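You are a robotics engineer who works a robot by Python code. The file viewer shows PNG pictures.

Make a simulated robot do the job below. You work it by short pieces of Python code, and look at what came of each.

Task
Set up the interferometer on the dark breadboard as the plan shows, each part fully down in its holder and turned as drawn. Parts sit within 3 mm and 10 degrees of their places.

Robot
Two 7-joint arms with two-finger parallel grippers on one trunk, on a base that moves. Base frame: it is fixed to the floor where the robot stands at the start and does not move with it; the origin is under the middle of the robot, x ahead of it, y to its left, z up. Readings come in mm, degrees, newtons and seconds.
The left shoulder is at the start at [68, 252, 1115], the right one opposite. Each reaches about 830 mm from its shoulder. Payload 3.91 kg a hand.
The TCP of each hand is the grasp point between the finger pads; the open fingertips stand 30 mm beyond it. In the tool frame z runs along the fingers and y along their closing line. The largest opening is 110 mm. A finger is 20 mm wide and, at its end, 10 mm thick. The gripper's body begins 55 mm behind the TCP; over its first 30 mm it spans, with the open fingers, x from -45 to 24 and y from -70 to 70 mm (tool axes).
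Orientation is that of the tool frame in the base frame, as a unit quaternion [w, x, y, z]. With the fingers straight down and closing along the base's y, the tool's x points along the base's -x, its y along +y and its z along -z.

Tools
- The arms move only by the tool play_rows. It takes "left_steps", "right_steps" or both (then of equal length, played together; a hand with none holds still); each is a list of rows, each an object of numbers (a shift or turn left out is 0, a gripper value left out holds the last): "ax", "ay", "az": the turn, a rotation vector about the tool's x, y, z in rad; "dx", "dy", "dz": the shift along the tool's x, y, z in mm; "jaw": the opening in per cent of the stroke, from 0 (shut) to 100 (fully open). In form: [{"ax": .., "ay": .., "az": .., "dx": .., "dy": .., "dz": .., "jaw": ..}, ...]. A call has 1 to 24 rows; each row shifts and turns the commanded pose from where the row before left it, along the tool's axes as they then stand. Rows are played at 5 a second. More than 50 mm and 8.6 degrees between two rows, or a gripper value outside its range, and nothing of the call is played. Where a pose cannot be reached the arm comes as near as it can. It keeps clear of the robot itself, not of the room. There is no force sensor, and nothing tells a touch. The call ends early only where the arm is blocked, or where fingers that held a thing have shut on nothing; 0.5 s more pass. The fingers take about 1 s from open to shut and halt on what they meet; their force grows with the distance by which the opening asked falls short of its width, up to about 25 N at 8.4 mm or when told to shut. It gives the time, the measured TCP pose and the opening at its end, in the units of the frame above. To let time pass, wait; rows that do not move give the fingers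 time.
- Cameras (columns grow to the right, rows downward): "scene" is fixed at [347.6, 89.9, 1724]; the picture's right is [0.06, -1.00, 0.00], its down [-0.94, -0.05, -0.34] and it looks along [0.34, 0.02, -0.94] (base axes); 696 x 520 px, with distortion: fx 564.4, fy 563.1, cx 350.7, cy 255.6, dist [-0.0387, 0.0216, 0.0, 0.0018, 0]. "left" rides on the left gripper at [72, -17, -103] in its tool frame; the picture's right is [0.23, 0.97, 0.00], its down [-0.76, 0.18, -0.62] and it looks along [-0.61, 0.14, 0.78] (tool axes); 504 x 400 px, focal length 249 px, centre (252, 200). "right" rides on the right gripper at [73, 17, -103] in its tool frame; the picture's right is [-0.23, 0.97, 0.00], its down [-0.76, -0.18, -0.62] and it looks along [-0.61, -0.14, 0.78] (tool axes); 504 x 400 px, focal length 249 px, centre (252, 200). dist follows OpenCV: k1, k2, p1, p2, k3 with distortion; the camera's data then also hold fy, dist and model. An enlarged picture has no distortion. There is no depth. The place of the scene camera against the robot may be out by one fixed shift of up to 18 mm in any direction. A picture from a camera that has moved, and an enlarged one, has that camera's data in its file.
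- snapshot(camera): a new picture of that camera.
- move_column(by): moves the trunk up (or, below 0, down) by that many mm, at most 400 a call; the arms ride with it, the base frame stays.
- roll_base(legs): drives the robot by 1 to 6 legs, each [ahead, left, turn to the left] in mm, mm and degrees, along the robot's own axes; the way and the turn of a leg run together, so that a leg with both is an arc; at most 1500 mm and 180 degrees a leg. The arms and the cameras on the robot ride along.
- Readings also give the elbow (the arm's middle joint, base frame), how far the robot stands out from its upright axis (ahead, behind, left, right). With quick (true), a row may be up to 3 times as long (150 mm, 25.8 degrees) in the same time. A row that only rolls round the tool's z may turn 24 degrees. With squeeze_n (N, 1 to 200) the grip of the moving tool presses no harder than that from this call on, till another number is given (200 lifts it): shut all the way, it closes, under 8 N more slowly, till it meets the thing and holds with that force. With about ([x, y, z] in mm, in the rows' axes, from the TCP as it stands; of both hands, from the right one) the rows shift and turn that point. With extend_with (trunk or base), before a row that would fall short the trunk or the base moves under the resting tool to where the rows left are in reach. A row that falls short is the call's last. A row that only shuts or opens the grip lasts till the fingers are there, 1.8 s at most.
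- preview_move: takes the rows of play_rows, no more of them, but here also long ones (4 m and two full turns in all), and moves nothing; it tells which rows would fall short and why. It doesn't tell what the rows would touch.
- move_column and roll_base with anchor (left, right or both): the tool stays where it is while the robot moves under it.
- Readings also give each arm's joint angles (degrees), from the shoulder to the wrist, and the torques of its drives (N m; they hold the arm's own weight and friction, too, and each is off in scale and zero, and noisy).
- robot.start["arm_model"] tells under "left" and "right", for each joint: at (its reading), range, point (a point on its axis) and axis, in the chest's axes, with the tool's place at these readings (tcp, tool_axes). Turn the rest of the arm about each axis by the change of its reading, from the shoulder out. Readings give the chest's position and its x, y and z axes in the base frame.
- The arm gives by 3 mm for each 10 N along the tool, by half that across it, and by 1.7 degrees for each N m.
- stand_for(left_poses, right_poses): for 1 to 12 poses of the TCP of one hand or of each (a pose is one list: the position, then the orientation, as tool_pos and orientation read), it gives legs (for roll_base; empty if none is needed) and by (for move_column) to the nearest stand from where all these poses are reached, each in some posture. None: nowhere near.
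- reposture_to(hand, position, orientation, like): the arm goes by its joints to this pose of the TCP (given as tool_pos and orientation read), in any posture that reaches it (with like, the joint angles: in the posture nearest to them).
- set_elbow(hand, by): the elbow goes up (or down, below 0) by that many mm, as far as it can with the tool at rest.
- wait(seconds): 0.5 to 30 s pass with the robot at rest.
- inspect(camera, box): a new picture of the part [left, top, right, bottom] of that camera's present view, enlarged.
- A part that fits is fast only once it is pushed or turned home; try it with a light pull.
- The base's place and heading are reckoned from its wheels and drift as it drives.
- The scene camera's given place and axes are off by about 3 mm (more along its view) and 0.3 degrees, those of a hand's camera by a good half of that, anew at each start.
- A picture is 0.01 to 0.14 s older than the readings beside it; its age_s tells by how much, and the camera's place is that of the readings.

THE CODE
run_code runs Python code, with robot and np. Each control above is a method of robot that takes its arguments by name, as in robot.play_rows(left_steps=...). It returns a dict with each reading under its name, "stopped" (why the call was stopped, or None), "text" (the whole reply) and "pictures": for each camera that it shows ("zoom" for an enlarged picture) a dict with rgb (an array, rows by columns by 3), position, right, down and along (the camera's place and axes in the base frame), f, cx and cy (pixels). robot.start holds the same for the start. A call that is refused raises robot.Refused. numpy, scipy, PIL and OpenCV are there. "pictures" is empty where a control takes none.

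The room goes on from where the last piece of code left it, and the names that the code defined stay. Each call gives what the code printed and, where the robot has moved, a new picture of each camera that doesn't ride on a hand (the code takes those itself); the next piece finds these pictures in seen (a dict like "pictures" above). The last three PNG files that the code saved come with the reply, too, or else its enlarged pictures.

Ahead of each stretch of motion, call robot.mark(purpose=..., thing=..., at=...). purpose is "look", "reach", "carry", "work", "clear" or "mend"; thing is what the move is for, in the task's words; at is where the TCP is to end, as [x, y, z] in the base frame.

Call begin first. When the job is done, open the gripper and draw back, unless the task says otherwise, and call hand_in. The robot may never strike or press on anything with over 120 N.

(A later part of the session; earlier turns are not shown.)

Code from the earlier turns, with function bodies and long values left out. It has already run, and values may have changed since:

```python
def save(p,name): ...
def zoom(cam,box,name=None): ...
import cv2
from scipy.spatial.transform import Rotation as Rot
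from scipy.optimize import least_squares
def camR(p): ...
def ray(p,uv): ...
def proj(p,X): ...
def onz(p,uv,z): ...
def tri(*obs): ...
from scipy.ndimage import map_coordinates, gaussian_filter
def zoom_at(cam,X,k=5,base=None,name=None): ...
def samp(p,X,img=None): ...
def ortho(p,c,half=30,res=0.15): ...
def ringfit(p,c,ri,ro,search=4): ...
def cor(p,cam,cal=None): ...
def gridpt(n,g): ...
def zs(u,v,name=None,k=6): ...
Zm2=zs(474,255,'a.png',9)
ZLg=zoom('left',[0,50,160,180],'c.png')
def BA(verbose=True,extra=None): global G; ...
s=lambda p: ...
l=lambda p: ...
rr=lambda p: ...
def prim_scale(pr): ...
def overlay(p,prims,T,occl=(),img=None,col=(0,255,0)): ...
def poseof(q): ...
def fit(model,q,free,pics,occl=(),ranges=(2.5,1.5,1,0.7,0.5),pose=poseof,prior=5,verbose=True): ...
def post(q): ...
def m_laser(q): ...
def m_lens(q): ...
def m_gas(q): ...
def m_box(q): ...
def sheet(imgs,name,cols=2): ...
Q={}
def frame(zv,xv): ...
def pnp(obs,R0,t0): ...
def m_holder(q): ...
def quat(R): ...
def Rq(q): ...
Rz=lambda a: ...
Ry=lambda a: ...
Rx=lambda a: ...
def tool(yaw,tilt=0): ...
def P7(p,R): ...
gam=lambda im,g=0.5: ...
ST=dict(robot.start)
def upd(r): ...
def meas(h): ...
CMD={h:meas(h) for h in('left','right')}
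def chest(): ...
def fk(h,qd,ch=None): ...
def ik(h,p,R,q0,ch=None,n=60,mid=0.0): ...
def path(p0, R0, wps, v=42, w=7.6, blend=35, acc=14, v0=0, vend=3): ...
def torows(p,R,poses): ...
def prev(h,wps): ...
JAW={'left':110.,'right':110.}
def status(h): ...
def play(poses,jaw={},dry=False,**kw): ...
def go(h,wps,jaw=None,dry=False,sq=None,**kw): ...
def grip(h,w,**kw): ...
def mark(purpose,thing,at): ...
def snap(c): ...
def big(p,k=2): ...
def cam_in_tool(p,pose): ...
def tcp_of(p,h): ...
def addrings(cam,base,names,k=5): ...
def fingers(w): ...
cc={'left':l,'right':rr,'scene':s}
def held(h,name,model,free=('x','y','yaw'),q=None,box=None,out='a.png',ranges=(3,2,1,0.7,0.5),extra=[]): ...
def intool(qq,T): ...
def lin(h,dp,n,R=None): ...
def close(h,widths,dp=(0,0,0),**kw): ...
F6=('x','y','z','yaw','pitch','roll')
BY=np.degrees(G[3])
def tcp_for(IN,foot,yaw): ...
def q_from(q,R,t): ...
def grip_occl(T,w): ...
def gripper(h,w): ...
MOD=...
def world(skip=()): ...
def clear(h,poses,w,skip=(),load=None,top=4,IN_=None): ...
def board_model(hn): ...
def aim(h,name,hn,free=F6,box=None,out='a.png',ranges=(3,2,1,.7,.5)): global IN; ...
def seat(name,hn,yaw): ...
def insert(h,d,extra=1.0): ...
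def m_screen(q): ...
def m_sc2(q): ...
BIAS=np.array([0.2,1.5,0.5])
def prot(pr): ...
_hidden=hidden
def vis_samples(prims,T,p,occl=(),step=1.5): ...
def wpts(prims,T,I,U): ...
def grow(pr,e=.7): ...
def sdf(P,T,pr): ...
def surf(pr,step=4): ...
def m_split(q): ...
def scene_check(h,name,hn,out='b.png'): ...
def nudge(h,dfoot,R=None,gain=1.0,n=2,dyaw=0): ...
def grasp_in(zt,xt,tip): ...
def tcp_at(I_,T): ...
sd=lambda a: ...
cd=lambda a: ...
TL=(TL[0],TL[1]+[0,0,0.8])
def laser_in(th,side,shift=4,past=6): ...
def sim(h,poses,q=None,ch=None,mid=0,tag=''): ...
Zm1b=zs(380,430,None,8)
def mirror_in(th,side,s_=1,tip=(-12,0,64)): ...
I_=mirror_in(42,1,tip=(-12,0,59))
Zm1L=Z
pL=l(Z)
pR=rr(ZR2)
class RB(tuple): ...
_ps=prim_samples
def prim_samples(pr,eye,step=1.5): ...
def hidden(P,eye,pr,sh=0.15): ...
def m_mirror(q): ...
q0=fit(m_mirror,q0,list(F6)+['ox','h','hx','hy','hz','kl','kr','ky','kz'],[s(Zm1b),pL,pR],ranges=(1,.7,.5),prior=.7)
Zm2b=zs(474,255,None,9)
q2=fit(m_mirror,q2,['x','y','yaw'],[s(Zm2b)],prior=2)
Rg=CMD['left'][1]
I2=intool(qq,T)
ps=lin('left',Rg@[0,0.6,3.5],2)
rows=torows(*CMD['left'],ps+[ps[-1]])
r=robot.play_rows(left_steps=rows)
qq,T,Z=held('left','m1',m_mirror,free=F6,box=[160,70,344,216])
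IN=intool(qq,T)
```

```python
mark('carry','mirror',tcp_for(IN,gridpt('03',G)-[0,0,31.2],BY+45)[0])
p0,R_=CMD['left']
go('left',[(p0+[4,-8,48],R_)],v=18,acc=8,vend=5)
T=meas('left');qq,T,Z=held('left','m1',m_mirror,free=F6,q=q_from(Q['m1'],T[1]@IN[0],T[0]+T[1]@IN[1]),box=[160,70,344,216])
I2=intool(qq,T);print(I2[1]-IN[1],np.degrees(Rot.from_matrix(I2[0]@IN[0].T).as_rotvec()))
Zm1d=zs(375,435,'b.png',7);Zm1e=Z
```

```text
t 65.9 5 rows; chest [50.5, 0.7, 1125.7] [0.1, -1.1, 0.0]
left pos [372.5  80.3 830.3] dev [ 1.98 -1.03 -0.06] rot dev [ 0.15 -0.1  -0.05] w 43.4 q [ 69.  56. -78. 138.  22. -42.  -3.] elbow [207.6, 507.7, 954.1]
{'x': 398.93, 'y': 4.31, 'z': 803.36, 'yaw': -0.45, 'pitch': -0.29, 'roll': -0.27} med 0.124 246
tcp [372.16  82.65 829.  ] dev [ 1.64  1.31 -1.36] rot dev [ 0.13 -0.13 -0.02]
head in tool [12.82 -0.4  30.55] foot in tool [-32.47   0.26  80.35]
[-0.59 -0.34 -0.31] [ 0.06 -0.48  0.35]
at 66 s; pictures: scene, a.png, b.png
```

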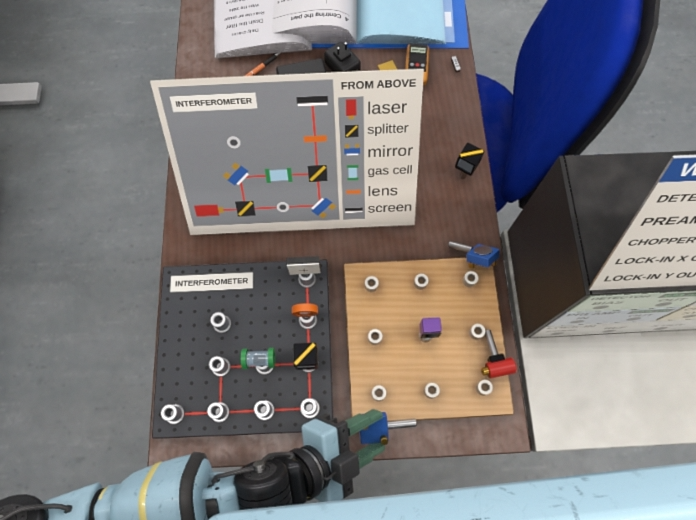

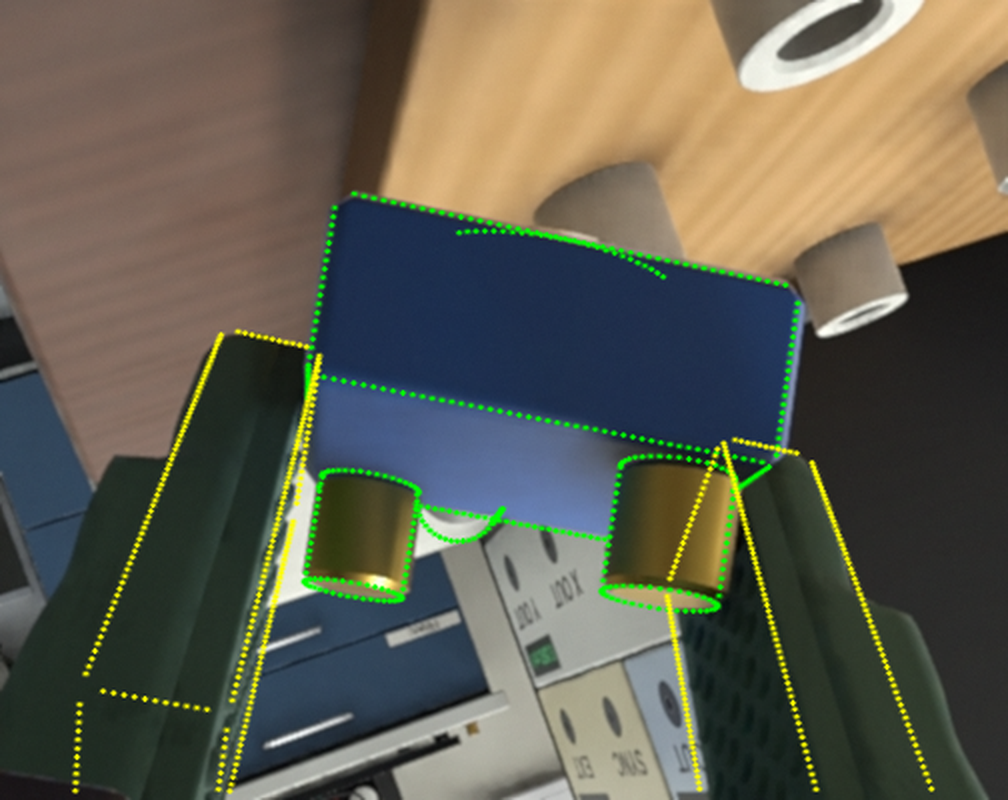

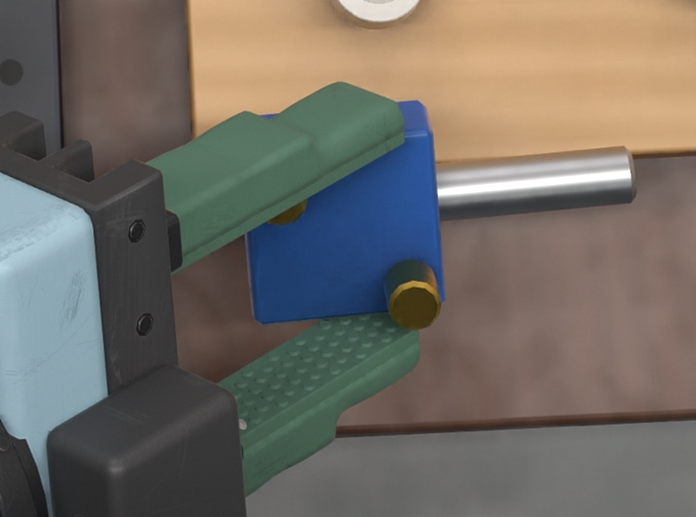

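```python
Zm1f=zoom('left',[205,98,320,189]);sheet([big(gam(Zm1f['rgb'],.6))],'a.png')
sheet([cv2.resize(gam(Zm1L['rgb'],.6)[30:250,140:417],None,fx=3.6,fy=3.6,interpolation=cv2.INTER_CUBIC)],'b.png')
sheet([cv2.resize(gam(Zm2b['rgb'],.7)[120:400,100:610],None,fx=2,fy=2,interpolation=cv2.INTER_CUBIC)],'c.png')
```

```text
at 66 s; pictures: a.png, b.png, c.png
```

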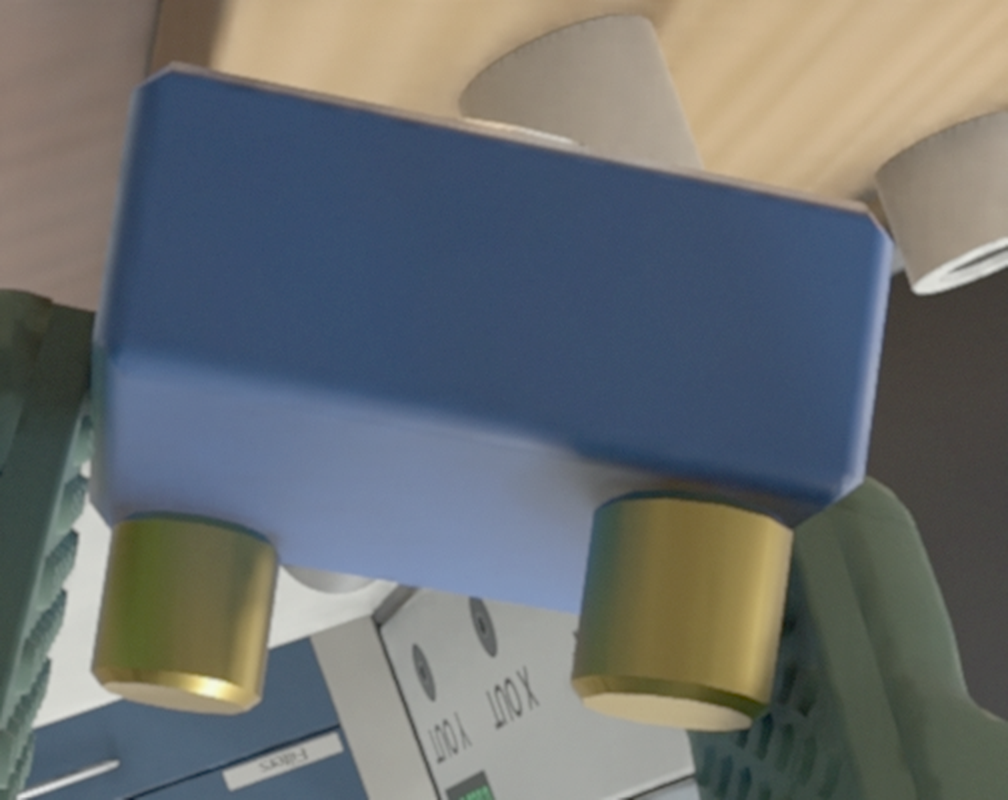

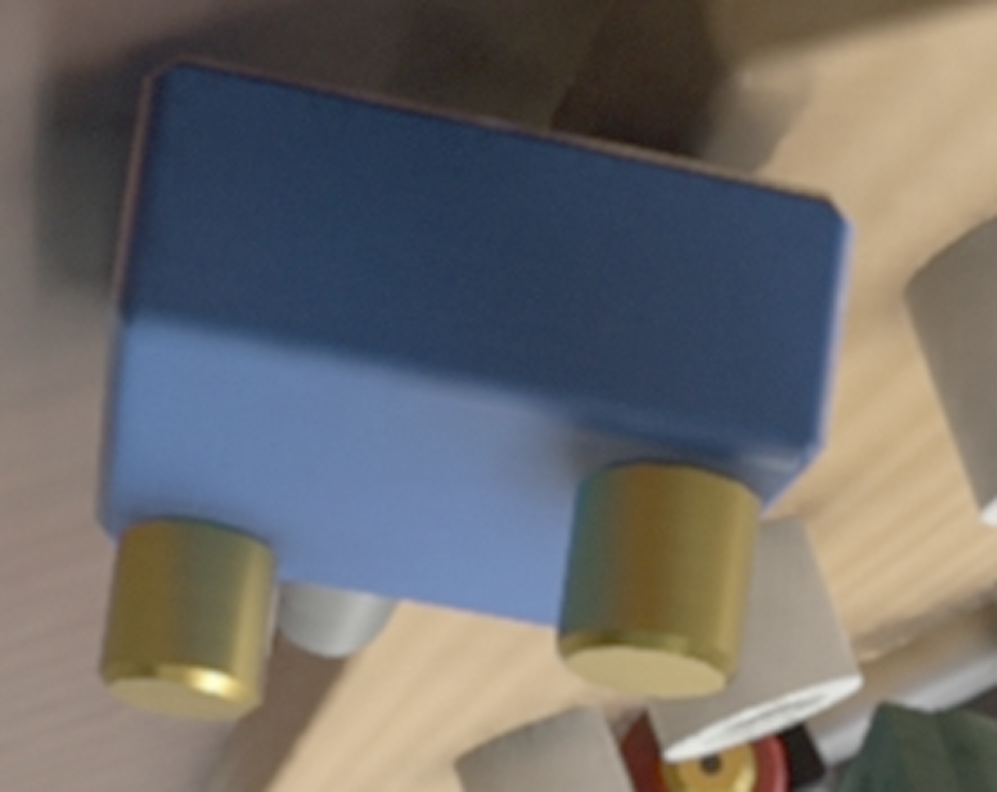

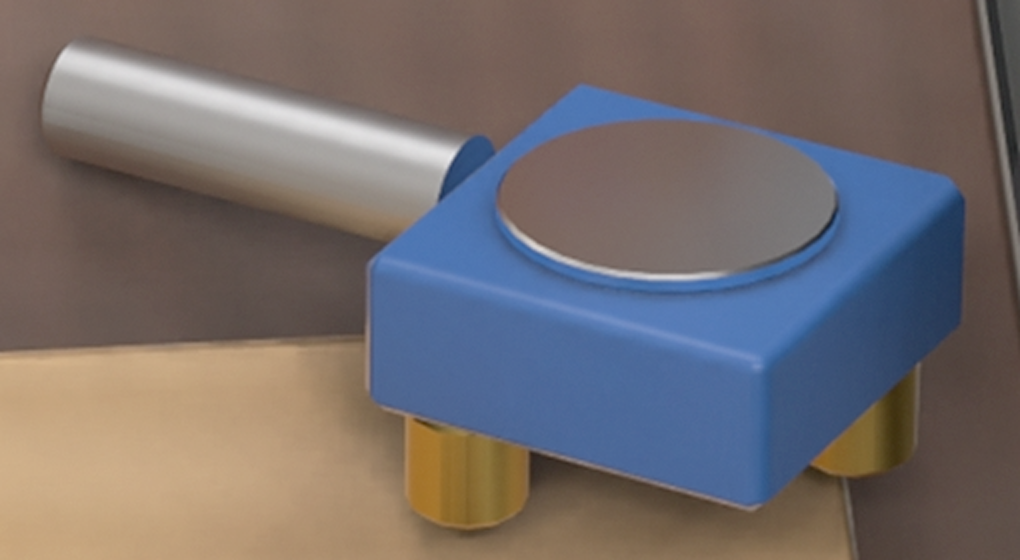

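```python
def prim_samples(pr,eye,step=1.5):
    u,v=_ps(pr,eye,step)
    if isinstance(pr,RB):
        h=prim_scale(pr);c=np.array(pr[1],float);e=eye-(c+u*h);n=np.cross(e,v);n/=np.linalg.norm(n,axis=1)[:,None]
        sg=np.sign(u)*(1-v);n*=np.sign((n*sg).sum(1))[:,None];sil=((n*sg)>=-1e-9).all(1)
        n=sg*(abs(n)>=abs(n).max(1)[:,None]-1e-12)
        u=(u-pr.rho*(sg-n)/h)[sil];v=v[sil]
    return u,v
def hidden(P,eye,pr,sh=0.15):
    if pr[0]=='b' and len(pr)>3: return np.zeros(len(P),bool)
    if isinstance(pr,RB): return np.any([_hidden(P,eye,('b',pr[1],np.array(pr[2])-pr.rho*(1-np.eye(3)[k])),0.1) for k in range(3)],0)
    return _hidden(P,eye,pr,sh)
def matches(prims,T,p,rg):
    I,U,V=vis_samples(prims,T,p,p.get('occl',()),1.0)
    W=wpts(prims,T,I,U);uv=proj(p,W);tv=proj(p,W+0.1*V@T[0].T)-uv;tv/=np.linalg.norm(tv,axis=1)[:,None]+1e-9;n=np.c_[-tv[:,1],tv[:,0]]
    sc=p['f']/np.mean((W-p['position'])@camR(p)[2]);m=max(rg*sc,1.5);k=np.linspace(-m-1,m+1,41)
    S=uv[:,None,:]+n[:,None,:]*k[None,:,None];im=gaussian_filter(np.sqrt(p['rgb'].astype(float))*16,(0.9,0.9,0))
    g=sum(np.gradient(sum(map_coordinates(im[...,ch],[S[...,1]+a*tv[:,1:2],S[...,0]+a*tv[:,0:1]],order=1,mode='nearest') for a in(-1.5,0,1.5))/3,k,axis=1)**2 for ch in range(3))**.5
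    j=(g*np.exp(-0.5*(k/m/1.2)**2)).argmax(1);gm=g[np.arange(len(j)),j];ok=(j>0)&(j<40)&(gm>2.5)
    return (p,I[ok],U[ok],(uv+n*k[j][:,None])[ok],n[ok],sc,np.minimum(gm[ok]/10,1)**.5)
def fit_multi(model,shape,sfree,groups,ranges=(2.5,1.5,1,.7,.5,.5),ps=1.0,pp=3):
    shape=dict(shape);Ts=[g[0] for g in groups];ns=len(sfree);x=np.r_[[shape[k] for k in sfree],np.zeros(6*len(groups))];x0=x.copy()
    def unpack(x):
        sh={**shape,**dict(zip(sfree,x[:ns]))};out=[]
        for i,(R,t) in enumerate(Ts):
            y=x[ns+6*i:ns+6*i+6];R2=Rot.from_rotvec(np.radians(y[3:])).as_matrix()@R;out.append((R2,t+y[:3]+(R-R2)@[0,0,55]))
        return sh,out
    for rg in ranges:
        sh,TT=unpack(x);M=[[matches(model(sh),T,p,rg) for p in g[1]] for g,T in zip(groups,TT)]
        def res(x):
            sh,TT=unpack(x);pr=model(sh)
            return np.concatenate([((proj(p,wpts(pr,T,I,U))-tg)*n).sum(1)/sc*w for T,Mi in zip(TT,M) for p,I,U,tg,n,sc,w in Mi if len(I)]+[(x-x0)[:ns]/ps*.25,(x-x0)[ns:]/pp*.25])
        o=least_squares(res,x,loss='soft_l1' if rg>1 else 'cauchy',f_scale=max(.2,rg/4));x=o.x
    sh,TT=unpack(x);print({k:round(float(sh[k]),2) for k in sfree},x[ns:].reshape(-1,6),'med',np.median(abs(o.fun)));return sh,TT
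Th=tcp_of(Zm1f,'left');pH=l(Zm1f);pH['occl']=grip_occl(Th,43.4)
pS=s(Zm1d);pS['occl']=[(o[0],grow(o[1],1)) for o in grip_occl(meas('left'),43.4)]
def sft(T,dx): return (T[0]@Ry(dx/67*57.3),T[1])
Tm1=sft(poseof(Q['m1']),2);Tm2=sft(poseof(Q['m2']),2);Tin=sft(poseof(qq),2.5)
groups=[(Tm1,[s(Zm1b)]),(Tm1,[l(Zm1L)]),(Tm1,[pR]),(Tm2,[s(Zm2b)]),((poseof(qq)[0],poseof(qq)[1]+poseof(qq)[0]@[2.6,0,0]),[pH])]
shape={**Q['m1'],'ox':-6,'hx':9,'hy':22,'hz':22,'h':67.2,'kl':11,'kr':5.5,'ky':-14,'kz':14,'pl':45.2,'mt':2,'mr':16}
shape,TT=fit_multi(m_mirror,shape,[],groups)
groups=[(T,g[1]) for T,g in zip(TT,groups)]
shape,TT=fit_multi(m_mirror,shape,['ox','hx','hy','hz','h','kl','mt','mr','pl'],groups,ranges=(1.5,1,.7,.5,.5))
sheet([overlay(g[1][0],m_mirror(shape),T) for g,T in zip(groups,TT)],'a.png')
```

```text
{} [[ 0.07 -0.65 -8.82 -0.35 -0.53  0.19]
 [ 2.39 -2.25 -1.92  1.68  0.1   0.64]
 [ 0.46  0.46 -1.3   1.34  0.31  0.91]
 [ 3.04 -1.7  -6.62  1.32  0.91 -0.81]
 [-0.19  0.02 -0.61  2.07  0.97 -0.65]] med 0.11433281598979406
{'ox': -3.78, 'hx': 8.99, 'hy': 21.67, 'hz': 21.62, 'h': 66.45, 'kl': 11.49, 'mt': 1.9, 'mr': 16.06, 'pl': 44.2} [[-1.34  1.37 14.81  2.05 -0.81  0.94]
 [-2.42  3.62  2.55  0.94  0.4   0.5 ]
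 [-3.31 -1.13  6.27  0.21  0.55  0.41]
 [-5.56  1.51  9.38  0.49 -0.07 -0.28]
 [-1.35  1.85  2.43 -0.46  0.36  0.64]] med 0.08956516218248513
at 66 s; pictures: a.png
```

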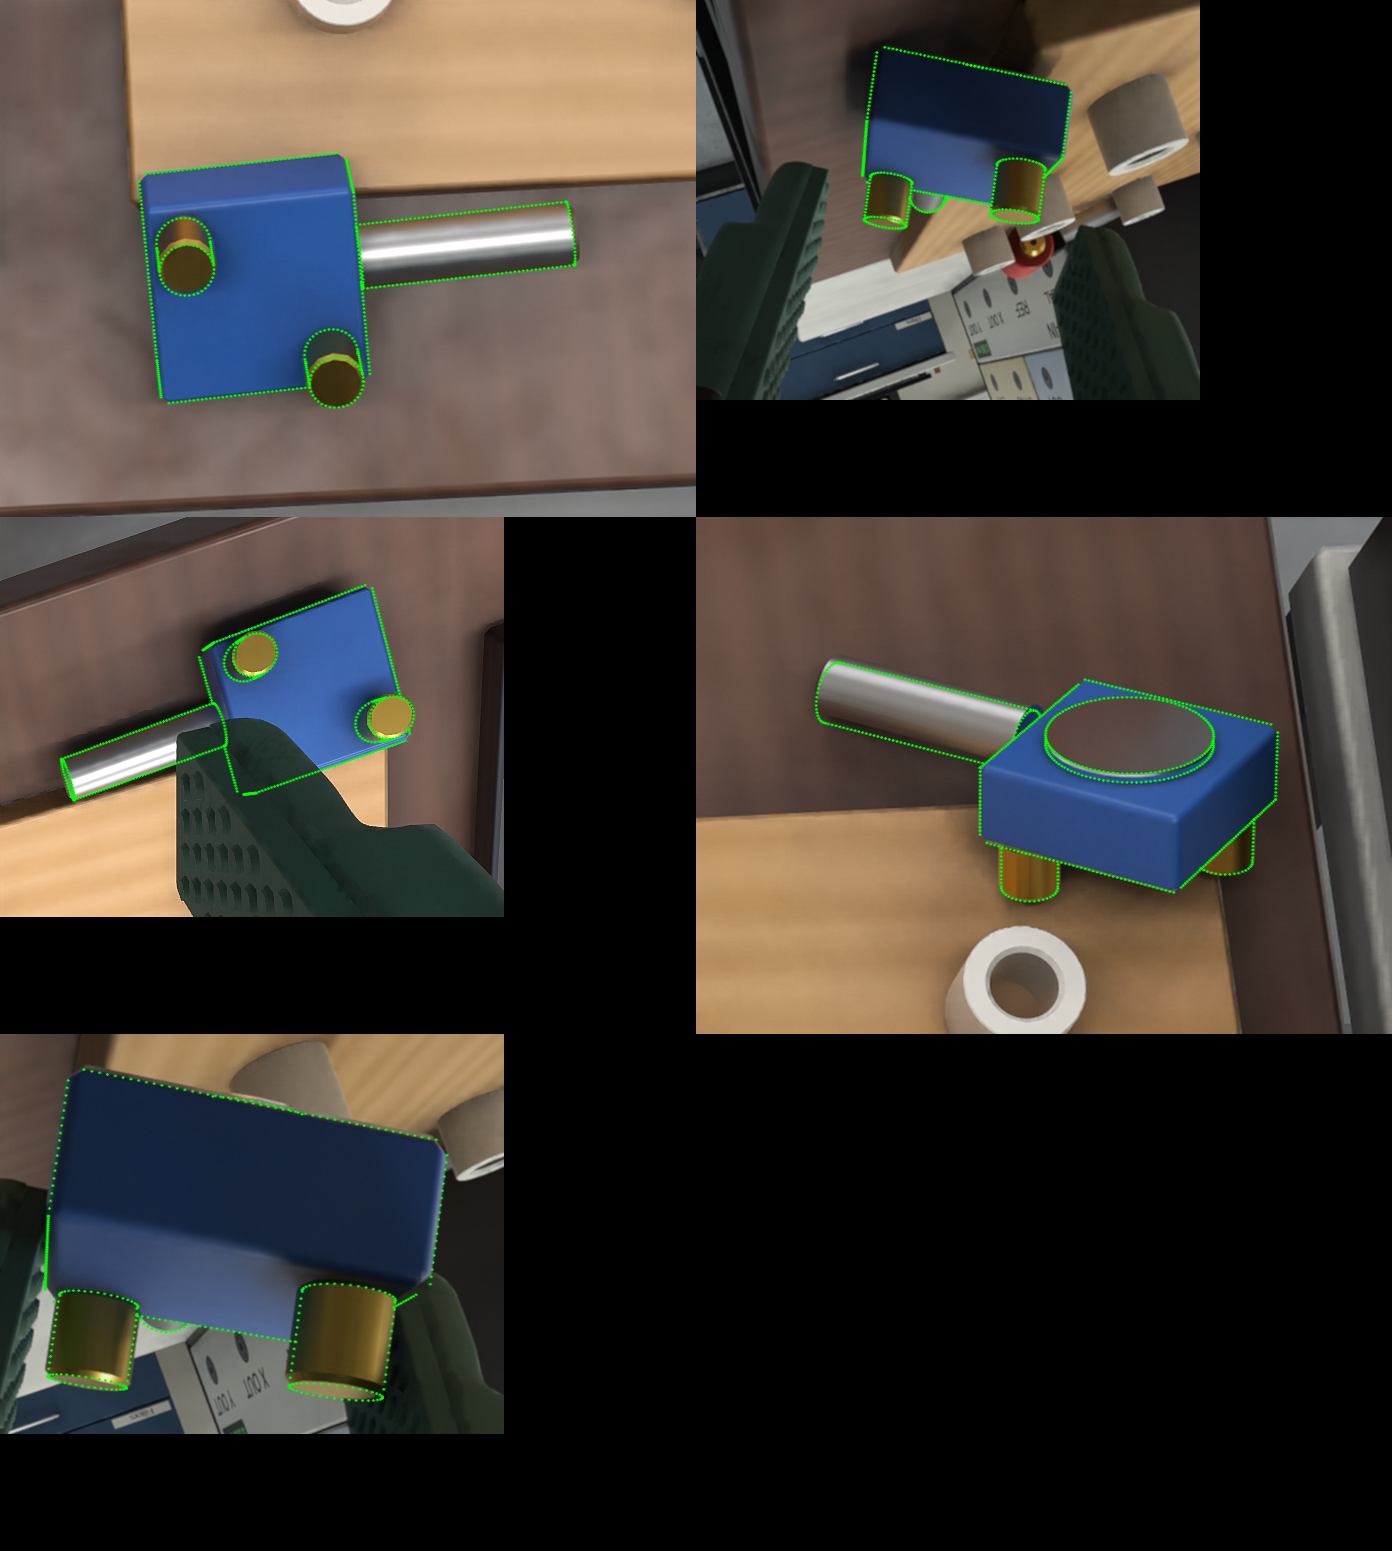

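```python
groups=[(T,g[1]) for T,g in zip(TT,groups)]
shape.update(ox=-4,hx=9,hy=22,hz=22,h=67.2)
shape,TT=fit_multi(m_mirror,shape,['kl','kr','ky','kz','mt','mr','pl'],groups,ranges=(1,.7,.5,.5),pp=10)
Q['m1']=q_from(shape,*TT[4]);Q['m2']=fit(m_mirror,q_from(shape,TT[3][0],poseof(Q['m2'])[1]),['x','y','yaw','pitch','roll'],[s(Zm2b)],prior=2)
IN=intool(Q['m1'],Th);print(IN,np.degrees(Rot.from_matrix(IN[0]@I_[0].T).as_rotvec()))
q_=fit(m_mirror,Q['m1'],['x','y','yaw'],[pS]);print(poseof(q_)[1]-TT[4][1],Th[0]-meas('left')[0])
b=tcp_for(IN,gridpt('03',G)+[0,1.5,9],BY+45)
P2=path(*CMD['left'],[(b[0]+[10,-45,40],b[1]),(b[0]+[0,0,32],b[1]),b],blend=20,vend=1.5,acc=11,w=7);sim('left',P2);print(clear('left',P2,44,load='m1',top=6))
play({'left':P2})
d,R=aim('left','m1','03',box=[180,85,330,204]);scene_check('left','m1','03')
```

```text
{'kl': 11.65, 'kr': 5.74, 'ky': -14.22, 'kz': 14.02, 'mt': 2.02, 'mr': 16.28, 'pl': 44.66} [[  0.71  -1.19 -13.46  -0.84   0.28  -0.1 ]
 [  0.83  -2.25  -0.63  -0.15   0.43   0.23]
 [  2.41   1.03  -4.58   0.43  -1.09  -0.07]
 [  5.03  -2.2  -12.69   0.12   0.06   0.09]
 [  0.8   -2.38  -0.52  -0.14  -0.19  -0.09]] med 0.08044312507728352
{'x': 720.61, 'y': -60.89, 'yaw': 0.19, 'pitch': 0.23, 'roll': 0.43} med 0.12 351
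(array([[ 0.76, -0.02,  0.66],
       [-0.03, -1.  ,  0.01],
       [ 0.65, -0.03, -0.76]]), array([-30.99,  -0.7 ,  82.22])) [ 1.56  1.06 -1.24]
{'x': 397.96, 'y': 3.61, 'yaw': -0.01} med 0.061 181
[-1.38 -0.37  0.  ] [-0.34  2.35 -1.3 ]
 20 rows maxerr 0.1@15 end [ 120.   21. -110.  130.   64. -113.  -21.] min [  70.   16. -110.  125.   22. -115.  -22.] max [123.  55. -78. 141.  70. -43.  -3.] elbow [ 389.  344. 1114.] wrist [ 311.   60. 1025.]
[('03', (9.0, 19)), ('t00', (31.8, 8)), ('tray', (37.8, 5)), ('s1', (38.2, 19)), ('board', (45.1, 19)), ('table', (49.3, 0))]
t 70.4 20 rows; chest [50.5, -0.8, 1123.4] [0.1, -1.1, 0.0]
left pos [393.2 152.3 881.7] dev [-1.05 -0.26  0.64] rot dev [-0.06  0.34 -0.12] w 43.4 q [ 135.   14. -123.  131.   72.  -98.  -15.] elbow [388.6, 309.0, 1191.8]
foot in tool [-31.14   0.75  81.17] was [-30.99  -0.7   82.22]
{'x': 415.01, 'y': 175.44, 'z': 790.27, 'yaw': 5.78} med 0.099 1030
3 pics; holder - foot [ 2.    2.11 -8.84] tilt [-0.21  1.33] yaw on board 44.2
by readings [  0.94   0.43 -10.2 ]
{'x': 412.72, 'y': 171.35} med 0.175 39
scene: holder - foot [  1.48   2.73 -10.2 ]
at 70 s; pictures: scene, a.png, b.png
```

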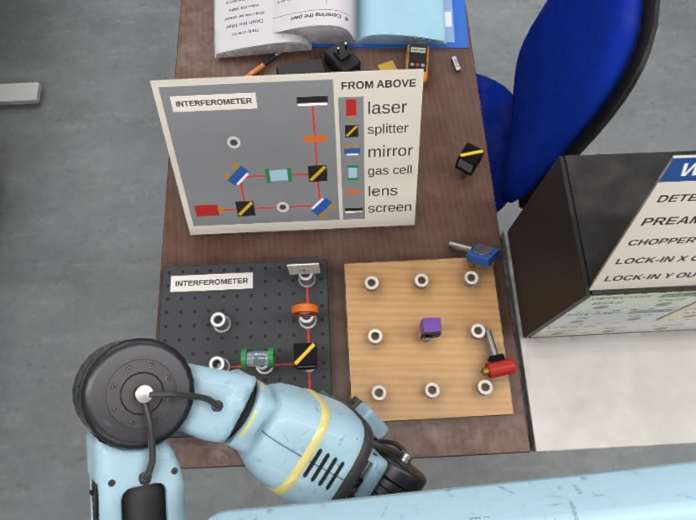

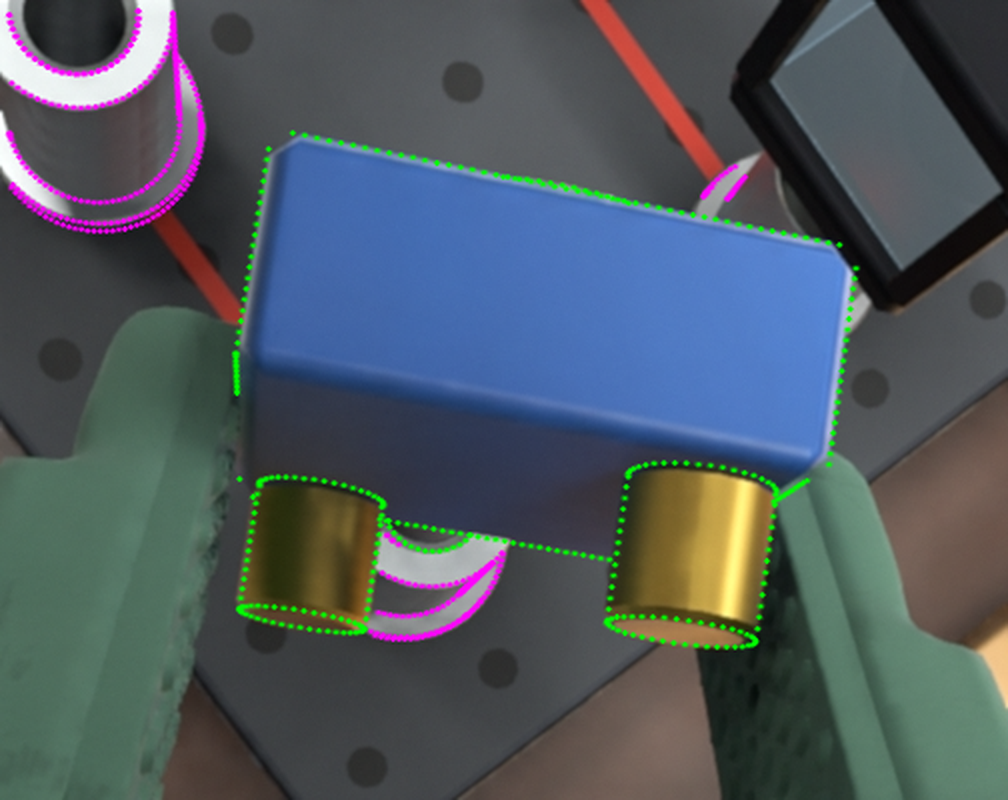

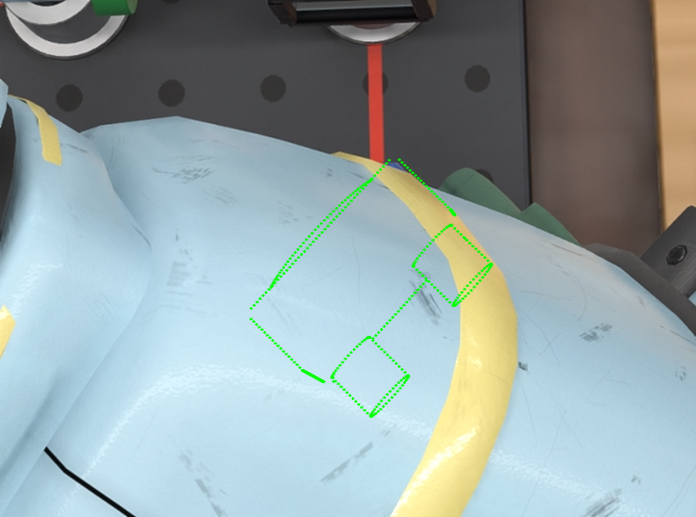

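```python
def tipview(h,hn,d,out='a.png',k=8):
    base=cc[h](snap(h));T=tcp_of(snap(h),h);foot=T[0]+T[1]@IN[1];p=cc[h](zoom_at(h,foot,k,base))
    th=np.linspace(0,2*np.pi,60);U=np.c_[np.cos(th),np.sin(th),0*th];im=gam(p['rgb'],.7);im2=im.copy()
    for c,r_,col in((foot,6.35,(0,255,0)),(foot+d,8.0,(255,0,255)),(foot+d,12.33,(255,0,255))):
        for u,v in proj(p,c+U*r_): cv2.circle(im2,(int(u*16),int(v*16)),14,col,-1,cv2.LINE_AA,4)
    sheet([im,im2],out);return p,T
p,T=tipview('left','03',d)
```

```text
at 70 s; pictures: a.png
```

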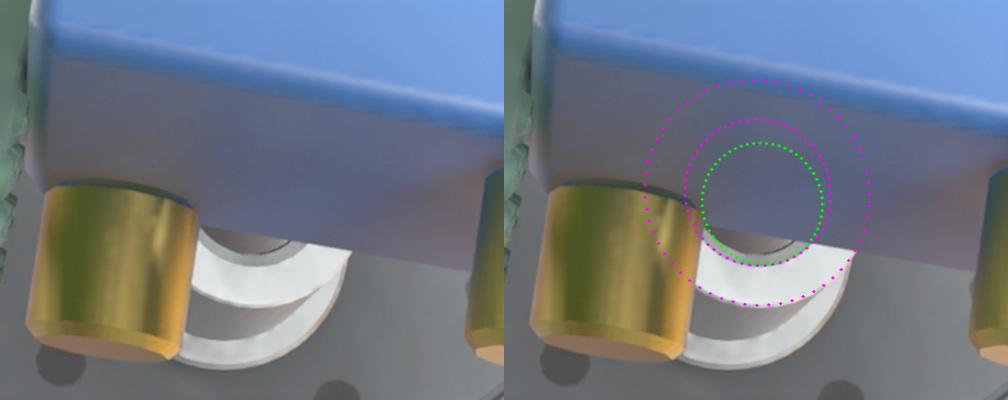

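```python
IN=intool(Q['m1'],Th)
foot=T[0]+T[1]@IN[1];A=np.array([onz(p,u,foot[2]) for u in[(202,231),(225,249),(246,254),(270,251),(288,241)]])
o=least_squares(lambda c:np.hypot(*(A[:,:2]-c).T)-6.35,foot[:2]);print('arc centre - model',o.x-foot[:2],o.fun)
d,R=aim('left','m1','03',box=[180,85,330,204],free=None)
nudge('left',[d[0]*.8,d[1]*.8,d[2]+3.5],R,0.7)
d,R=aim('left','m1','03',box=[180,85,330,204],free=None);tipview('left','03',d,'b.png');
```

```text
arc centre - model [ 0.33 -0.2 ] [ 0.01  0.01 -0.03 -0.    0.02]
foot in tool [-30.99  -0.7   82.22] was [-30.99  -0.7   82.22]
{'x': 415.01, 'y': 175.45, 'z': 790.25, 'yaw': 5.78} med 0.088 1047
3 pics; holder - foot [ 2.56  0.57 -8.16] tilt [0.19 0.06] yaw on board 44.7
by readings [ 1.5  -1.12 -9.5 ]
t 71.0 2 rows; chest [50.5, -0.8, 1123.3] [0.1, -1.1, 0.0]
left pos [395.5 152.3 876.5] dev [-0.6  -0.65  0.16] rot dev [-0.04 -0.01 -0.08] w 43.4 q [ 134.   14. -123.  130.   71.  -97.  -14.] elbow [390.4, 307.6, 1186.8]
foot in tool [-30.99  -0.7   82.22] was [-30.99  -0.7   82.22]
{'x': 415.58, 'y': 175.34, 'z': 791.54, 'yaw': 5.73} med 0.106 966
3 pics; holder - foot [-0.6   0.08 -3.58] tilt [-0.34  0.01] yaw on board 44.8
by readings [-1.49 -1.22 -4.49]
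at 71 s; pictures: scene, a.png, b.png
```

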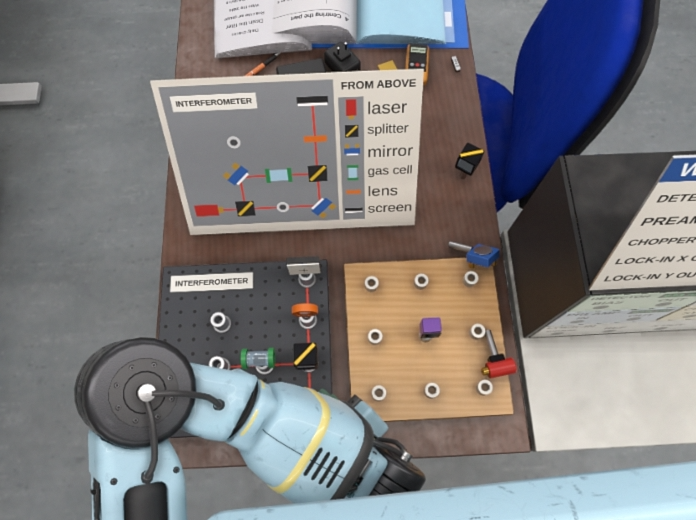

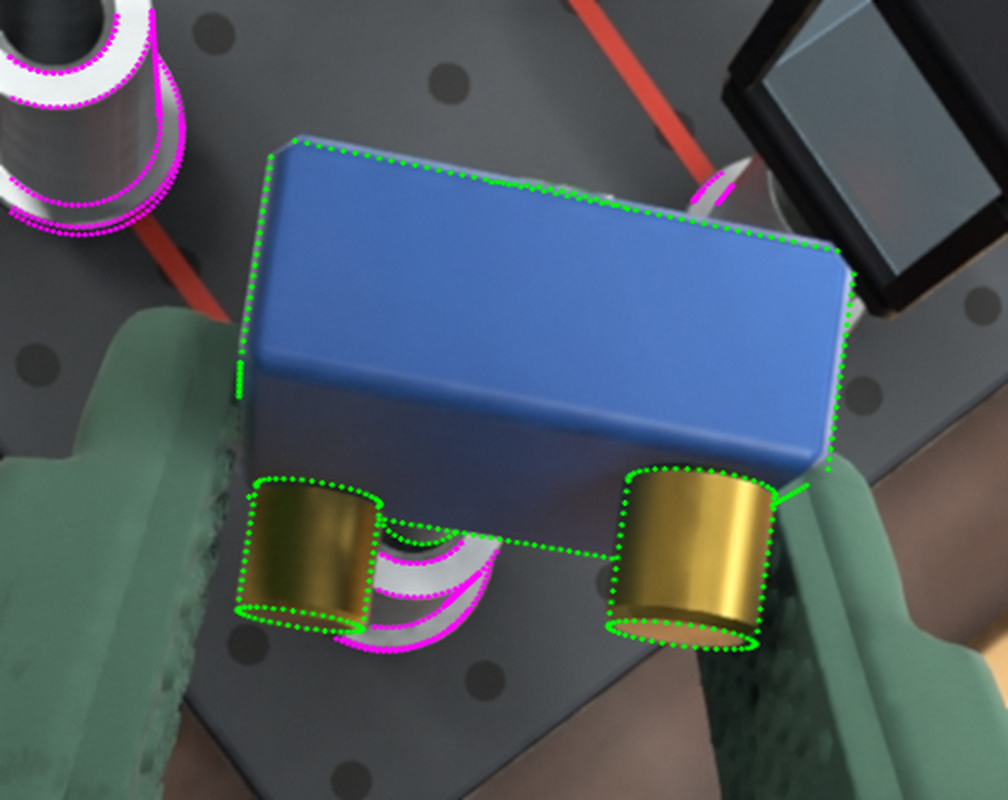

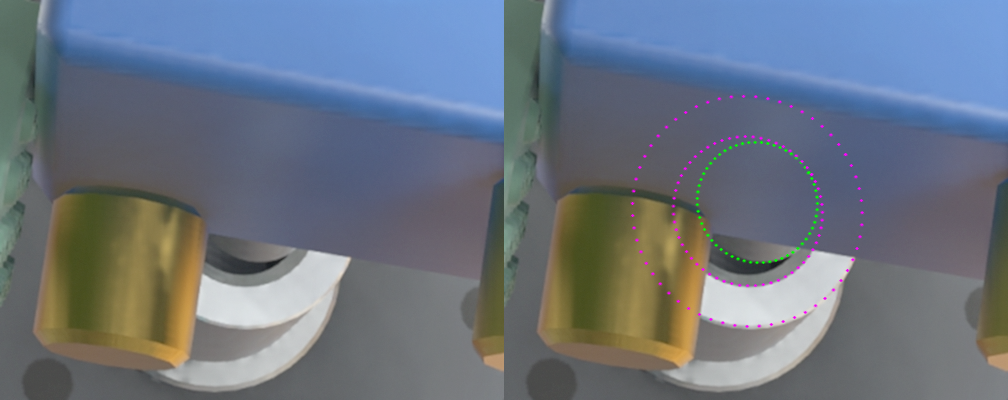

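```python
insert('left',np.array([-1.0,0.25,-3.8]),extra=0.5)
d,R=aim('left','m1','03',box=[180,85,330,204],free=('x','y','z'))
```

```text
torques before [16.84, -0.14, 7.06, 0.68, -0.27, -0.97, 0.07]
t 72.7 7 rows; chest [50.2, -0.9, 1123.4] [0.1, -1.1, 0.0]
left pos [395.9 152.4 841.1] dev [ 0.5  -0.73  0.26] rot dev [ 0.19  0.1  -0.1 ] w 43.4 q [ 130.   12. -127.  128.   66.  -96.  -13.] elbow [396.0, 299.2, 1158.4]
torques after [16.6, 0.65, 6.98, -0.04, -0.6, -0.77, 0.07]
foot in tool [-30.32  -0.94  81.38] was [-30.99  -0.7   82.22]
{'x': 414.82, 'y': 175.98, 'z': 792.18, 'yaw': 6.06} med 0.106 532
2 pics; holder - foot [ 0.64 -0.3  30.87] tilt [-0.02 -0.18] yaw on board 44.6
by readings [-1.54 -1.78 29.79]
at 73 s; pictures: scene, a.png
```

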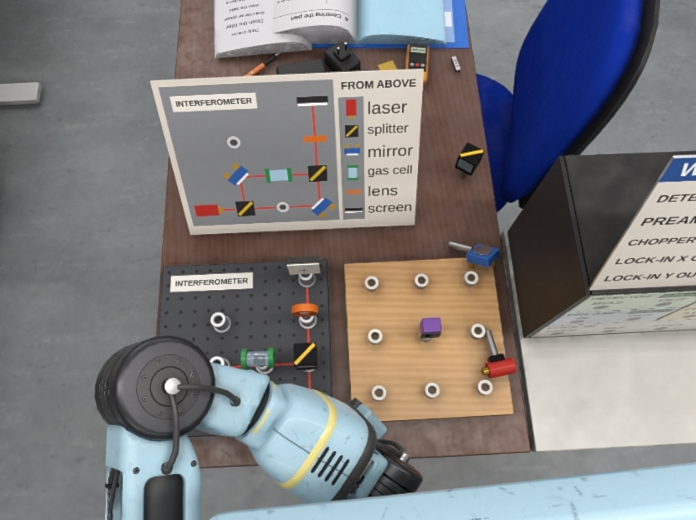

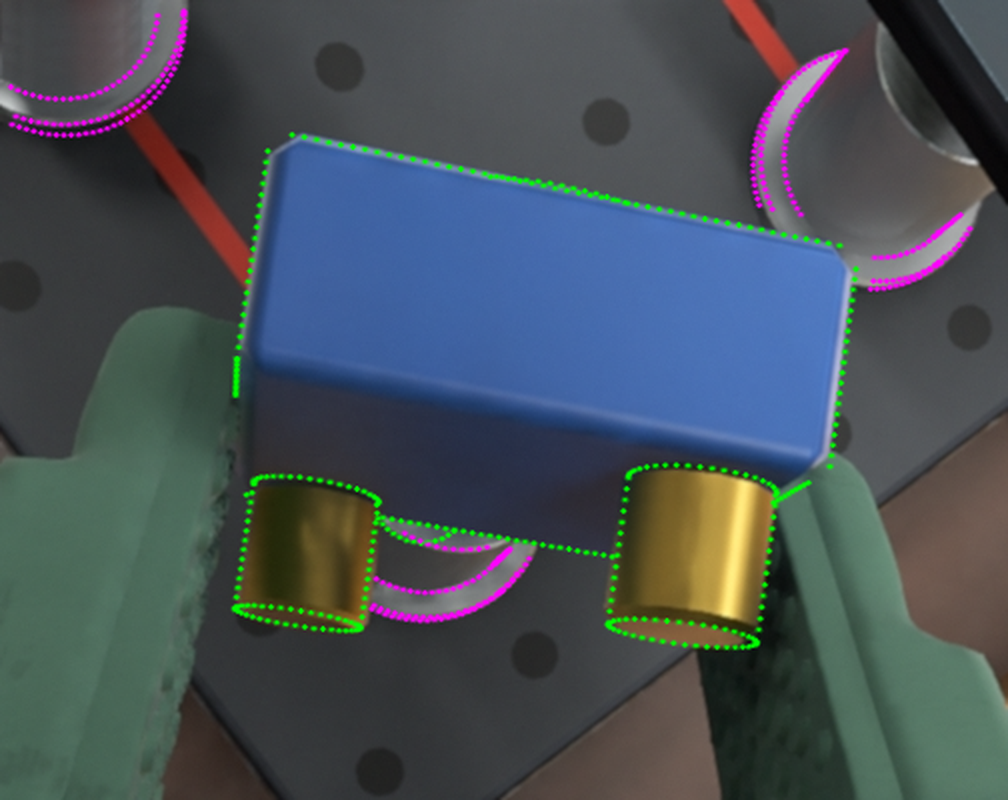

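```python
seat('m1','03',45)
CH0=(np.array(robot.start['chest axes']).T,np.array(robot.start['chest position']))
def ch_at(x,y,a): return Rz(a)@CH0[0],Rz(a)@CH0[1]+[x,y,0]
IL=laser_in(52,-1,shift=3,past=8);a=tcp_at(IL,TL);b=tcp_for(IL,gridpt('00',G)-[0,0,31.2],BY-90)
print(clear('left',[a],68,top=4),clear('left',[b],68,skip=['laser'],top=3))
p0,R_=CMD['left'];PP=path(p0,R_,[(p0-45*R_[:,2]+[0,0,15],R_),(a[0]-90*a[1][:,2],a[1]),(a[0]-35*a[1][:,2],a[1])],blend=25,acc=11,vend=1.5);q1=sim('left',PP+[a,(a[0]+[0,0,130],a[1])]);print(clear('left',PP,60))
q=Q['s2'];g2=np.array([q['x'],q['y'],817.]);R2=tool(q['yaw'],0)
for B in[(190,-260,0),(150,-215,-10),(110,-170,-20),(70,-140,-30)]:
    ch=ch_at(*B);print('== base',B,'shoulder',(ch[0]@[20,252,0]+ch[1]).round())
    st=(Rz(B[2])@(a[0]+[-40,240,170])+[B[0],B[1],0],Rz(B[2])@tool(-70,20))
    qa=sim('left',path(a[0]+[0,0,130],a[1],[(a[0]+[-40,240,170],tool(-70,20))]),q1,tag='pre')
    qa=sim('left',path(*st,[(b[0]+[0,0,90],b[1]),b]),qa,ch,tag='laser')
    qa=sim('left',path(*b,[(b[0]+[0,0,90],b[1]),([600,100,950],tool(-10,20)),(g2+[0,0,80],R2),(g2,R2)]),qa,ch,tag='s2')
    qa=sim('left',path(g2,R2,[(g2+[0,0,110],R2),([600,0,950],R2),([399,323,930],tool(5.7)),([399,323,835],tool(5.7))]),qa,ch,tag='01')
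```

```text
[('t02', (2.4, 0)), ('tray', (3.0, 0)), ('laser', (7.7, 0)), ('table', (17.0, 0))] [('01', (26.5, 0)), ('00', (28.4, 0)), ('board', (56.9, 0))]
 16 rows maxerr 0.1@0 end [ 131.  -16. -108.   81.   75.  -83.  -66.] min [ 117.  -20. -126.   73.   66. -100.  -66.] max [ 133.   12. -108.  130.   75.  -74.  -12.] elbow [ 375.  131. 1170.] wrist [ 390. -164. 1080.]
[('m1', (7.3, 0)), ('t02', (13.8, 13)), ('laser', (14.8, 13)), ('tray', (32.9, 13))]
== base (190, -260, 0) shoulder [ 258.   -8. 1115.]
pre 18 rows maxerr 0.2@15 end [123.  43. -91. 121.  91. -70.   9.] min [ 123.  -15. -107.   81.   76.  -84.  -65.] max [131.  43. -91. 121.  91. -70.   9.] elbow [ 331.  456. 1133.] wrist [ 424.  162. 1136.]
laser 21 rows maxerr 23.2@7 end [ 122.  145. -119.  109.  129.  -27.  -65.] min [  65.   44. -119.  109.   80.  -70.  -65.] max [123. 147. -65. 144. 131.  -9.  18.] elbow [   4.  207. 1083.] wrist [224. 379. 954.]
s2 25 rows maxerr 81.8@20 end [-66. 147.  80.  75.  88. -64.  14.] min [ -66.  138. -117.   70.   84.  -87.  -65.] max [121. 147.  95. 141. 164.   6.  25.] elbow [ 552.  149. 1086.] wrist [ 792.  -31. 1014.]
01 24 rows maxerr 87.2@2 end [-52.  56.  69. 120.  78. -82.   4.] min [-66.  55.  69.  70.  78. -97.   3.] max [-50. 147.  85. 136.  99. -65.  36.] elbow [  97.  283. 1076.] wrist [ 399.  323. 1025.]
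== base (150, -215, -10) shoulder [ 261.   21. 1115.]
pre 18 rows maxerr 0.2@15 end [123.  43. -91. 121.  91. -70.   9.] min [ 123.  -15. -107.   81.   76.  -84.  -65.] max [131.  43. -91. 121.  91. -70.   9.] elbow [ 331.  456. 1133.] wrist [ 424.  162. 1136.]
laser 21 rows maxerr 47.3@7 end [ 105.  147. -122.  114.  164.  -14.  -92.] min [  53.   44. -122.  114.   80.  -70.  -92.] max [123. 147. -52. 144. 164.  -5.  22.] elbow [  38.  267. 1160.] wrist [239. 386. 959.]
s2 25 rows maxerr 49.6@20 end [-66. 147.  79.  65.  91. -68.  13.] min [ -66.  144. -121.   61.   88.  -80.  -91.] max [104. 147.  88. 144. 164.   8.  26.] elbow [ 577.  125. 1086.] wrist [ 819.  -52. 1013.]
01 24 rows maxerr 55.0@2 end [-45.  42.  68. 126.  74. -89.   7.] min [ -66.   42.   68.   61.   74. -102.    7.] max [-45. 147.  85. 140.  99. -69.  42.] elbow [  92.  300. 1039.] wrist [ 399.  323. 1025.]
== base (110, -170, -20) shoulder [ 260.   44. 1115.]
pre 18 rows maxerr 0.2@15 end [123.  43. -91. 121.  91. -70.   9.] min [ 123.  -15. -107.   81.   76.  -84.  -65.] max [131.  43. -91. 121.  91. -70.   9.] elbow [ 331.  456. 1133.] wrist [ 424.  162. 1136.]
laser 21 rows maxerr 70.6@8 end [  59.  126. -132.  120.   91.   57.    1.] min [  40.   44. -132.  120.   78.  -73.  -90.] max [123. 147. -44. 144. 164.  57.  26.] elbow [ 256.  345. 1259.] wrist [224. 379. 954.]
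s2 25 rows maxerr 25.1@15 end [-66. 147.  77.  52.  96. -71.   9.] min [ -66.  127. -131.   50.   84.  -88.  -58.] max [ 61. 147.  96. 144. 164.  65.  25.] elbow [ 590.   90. 1085.] wrist [ 842.  -71. 1010.]
01 24 rows maxerr 22.2@2 end [-46.  32.  70. 130.  73. -90.  11.] min [ -66.   32.   70.   50.   73. -102.    9.] max [-46. 147.  88. 142.  99. -73.  46.] elbow [  91.  320. 1035.] wrist [ 399.  323. 1025.]
== base (70, -140, -30) shoulder [ 255.   44. 1115.]
pre 18 rows maxerr 0.2@15 end [123.  43. -91. 121.  91. -70.   9.] min [ 123.  -15. -107.   81.   76.  -84.  -65.] max [131.  43. -91. 121.  91. -70.   9.] elbow [ 331.  456. 1133.] wrist [ 424.  162. 1136.]
laser 22 rows maxerr 89.8@8 end [  67.  130. -144.  120.   93.   59.    1.] min [  43.   44. -144.  120.   76.  -77.  -93.] max [123. 147. -42. 144. 164.  59.  29.] elbow [ 265.  346. 1258.] wrist [224. 379. 954.]
s2 25 rows maxerr 22.5@12 end [-66. 147.  70.  34. 107. -74.  -0.] min [ -66.  131. -143.   33.   87.  -79.  -47.] max [ 65. 147.  78. 144. 164.  75.  21.] elbow [ 587.   34. 1081.] wrist [ 862.  -85. 1008.]
01 24 rows maxerr 3.0@0 end [-42.  22.  74. 130.  71. -95.  10.] min [ -66.   22.   73.   32.   71. -105.   -0.] max [-42. 147.  90. 141. 105. -75.  46.] elbow [  91.  316. 1009.] wrist [ 399.  323. 1025.]
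at 73 s; pictures: none, as the robot has not moved
```

```python
play({'left':lin('left',[-0.2,0,-1.2],1)});print(ST['left_joint torques'])
mark('clear','mirror',CMD['left'][0]-45*CMD['left'][1][:,2]+[0,0,15])
close('left',[53,68])
p0,R_=CMD['left'];PP=path(p0,R_,[(p0-45*R_[:,2]+[0,0,20],R_),(a[0]-95*a[1][:,2],a[1]),(a[0]-38*a[1][:,2]+BIAS,a[1])],blend=25,acc=11,vend=1.5);print(clear('left',PP,68))
mark('mend','laser',a[0])
play({'left':PP})
Q['laser']=q_from(Q['laser'],*TL)
qq,T,Z=held('left','laser',m_laser,free=('x','y','z','yaw'),box=[140,10,360,185])
print('pose err in tool',intool(qq,T)[1]-IL[1],np.degrees(Rot.from_matrix(intool(qq,T)[0]@IL[0].T).as_rotvec()))
```

```text
t 73.1 1 rows; chest [51.0, -0.3, 1123.6] [0.1, -1.1, 0.0]
left pos [395.5 152.2 840.7] dev [ 0.3  -0.93  1.06] rot dev [ 0.26 -0.15  0.01] w 43.4 q [ 130.   12. -127.  128.   66.  -97.  -12.] elbow [395.3, 296.8, 1160.8]
[14.62, -0.04, 5.88, 0.64, -0.39, -0.06, 0.1]
t 74.0 None
left pos [395.3 151.9 839.1] dev [ 0.1  -1.23 -0.54] rot dev [ 0.01  0.13 -0.02] w 68.4 q [ 129.   12. -127.  127.   66.  -96.  -13.] elbow [395.1, 297.9, 1159.1]
[('m1', (11.1, 1)), ('t02', (16.9, 14)), ('laser', (18.5, 14)), ('s1', (34.8, 0))]
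t 76.7 15 rows; chest [51.4, -0.1, 1123.8] [0.1, -1.1, 0.0]
left pos [ 430.2 -119.   868.1] dev [-36.59  23.56  47.8 ] rot dev [ 0.8  -0.85  4.13] w 68.4 q [ 122.  -15. -107.   91.   66.  -92.  -53.] elbow [381.4, 139.9, 1121.3]
{'x': 562.89, 'y': -121.13, 'z': 759.13, 'yaw': 0.17} med 0.1 265
tcp [ 432.4  -119.29  870.07] dev [-34.39  23.27  49.77] rot dev [ 0.76 -0.81  4.17]
head in tool [ -6.85  39.28 117.21] foot in tool [ 45.15  43.99 159.27]
pose err in tool [-4.73 41.79 95.96] [-2.54 -0.97  3.14]
at 77 s; pictures: scene, a.png
```

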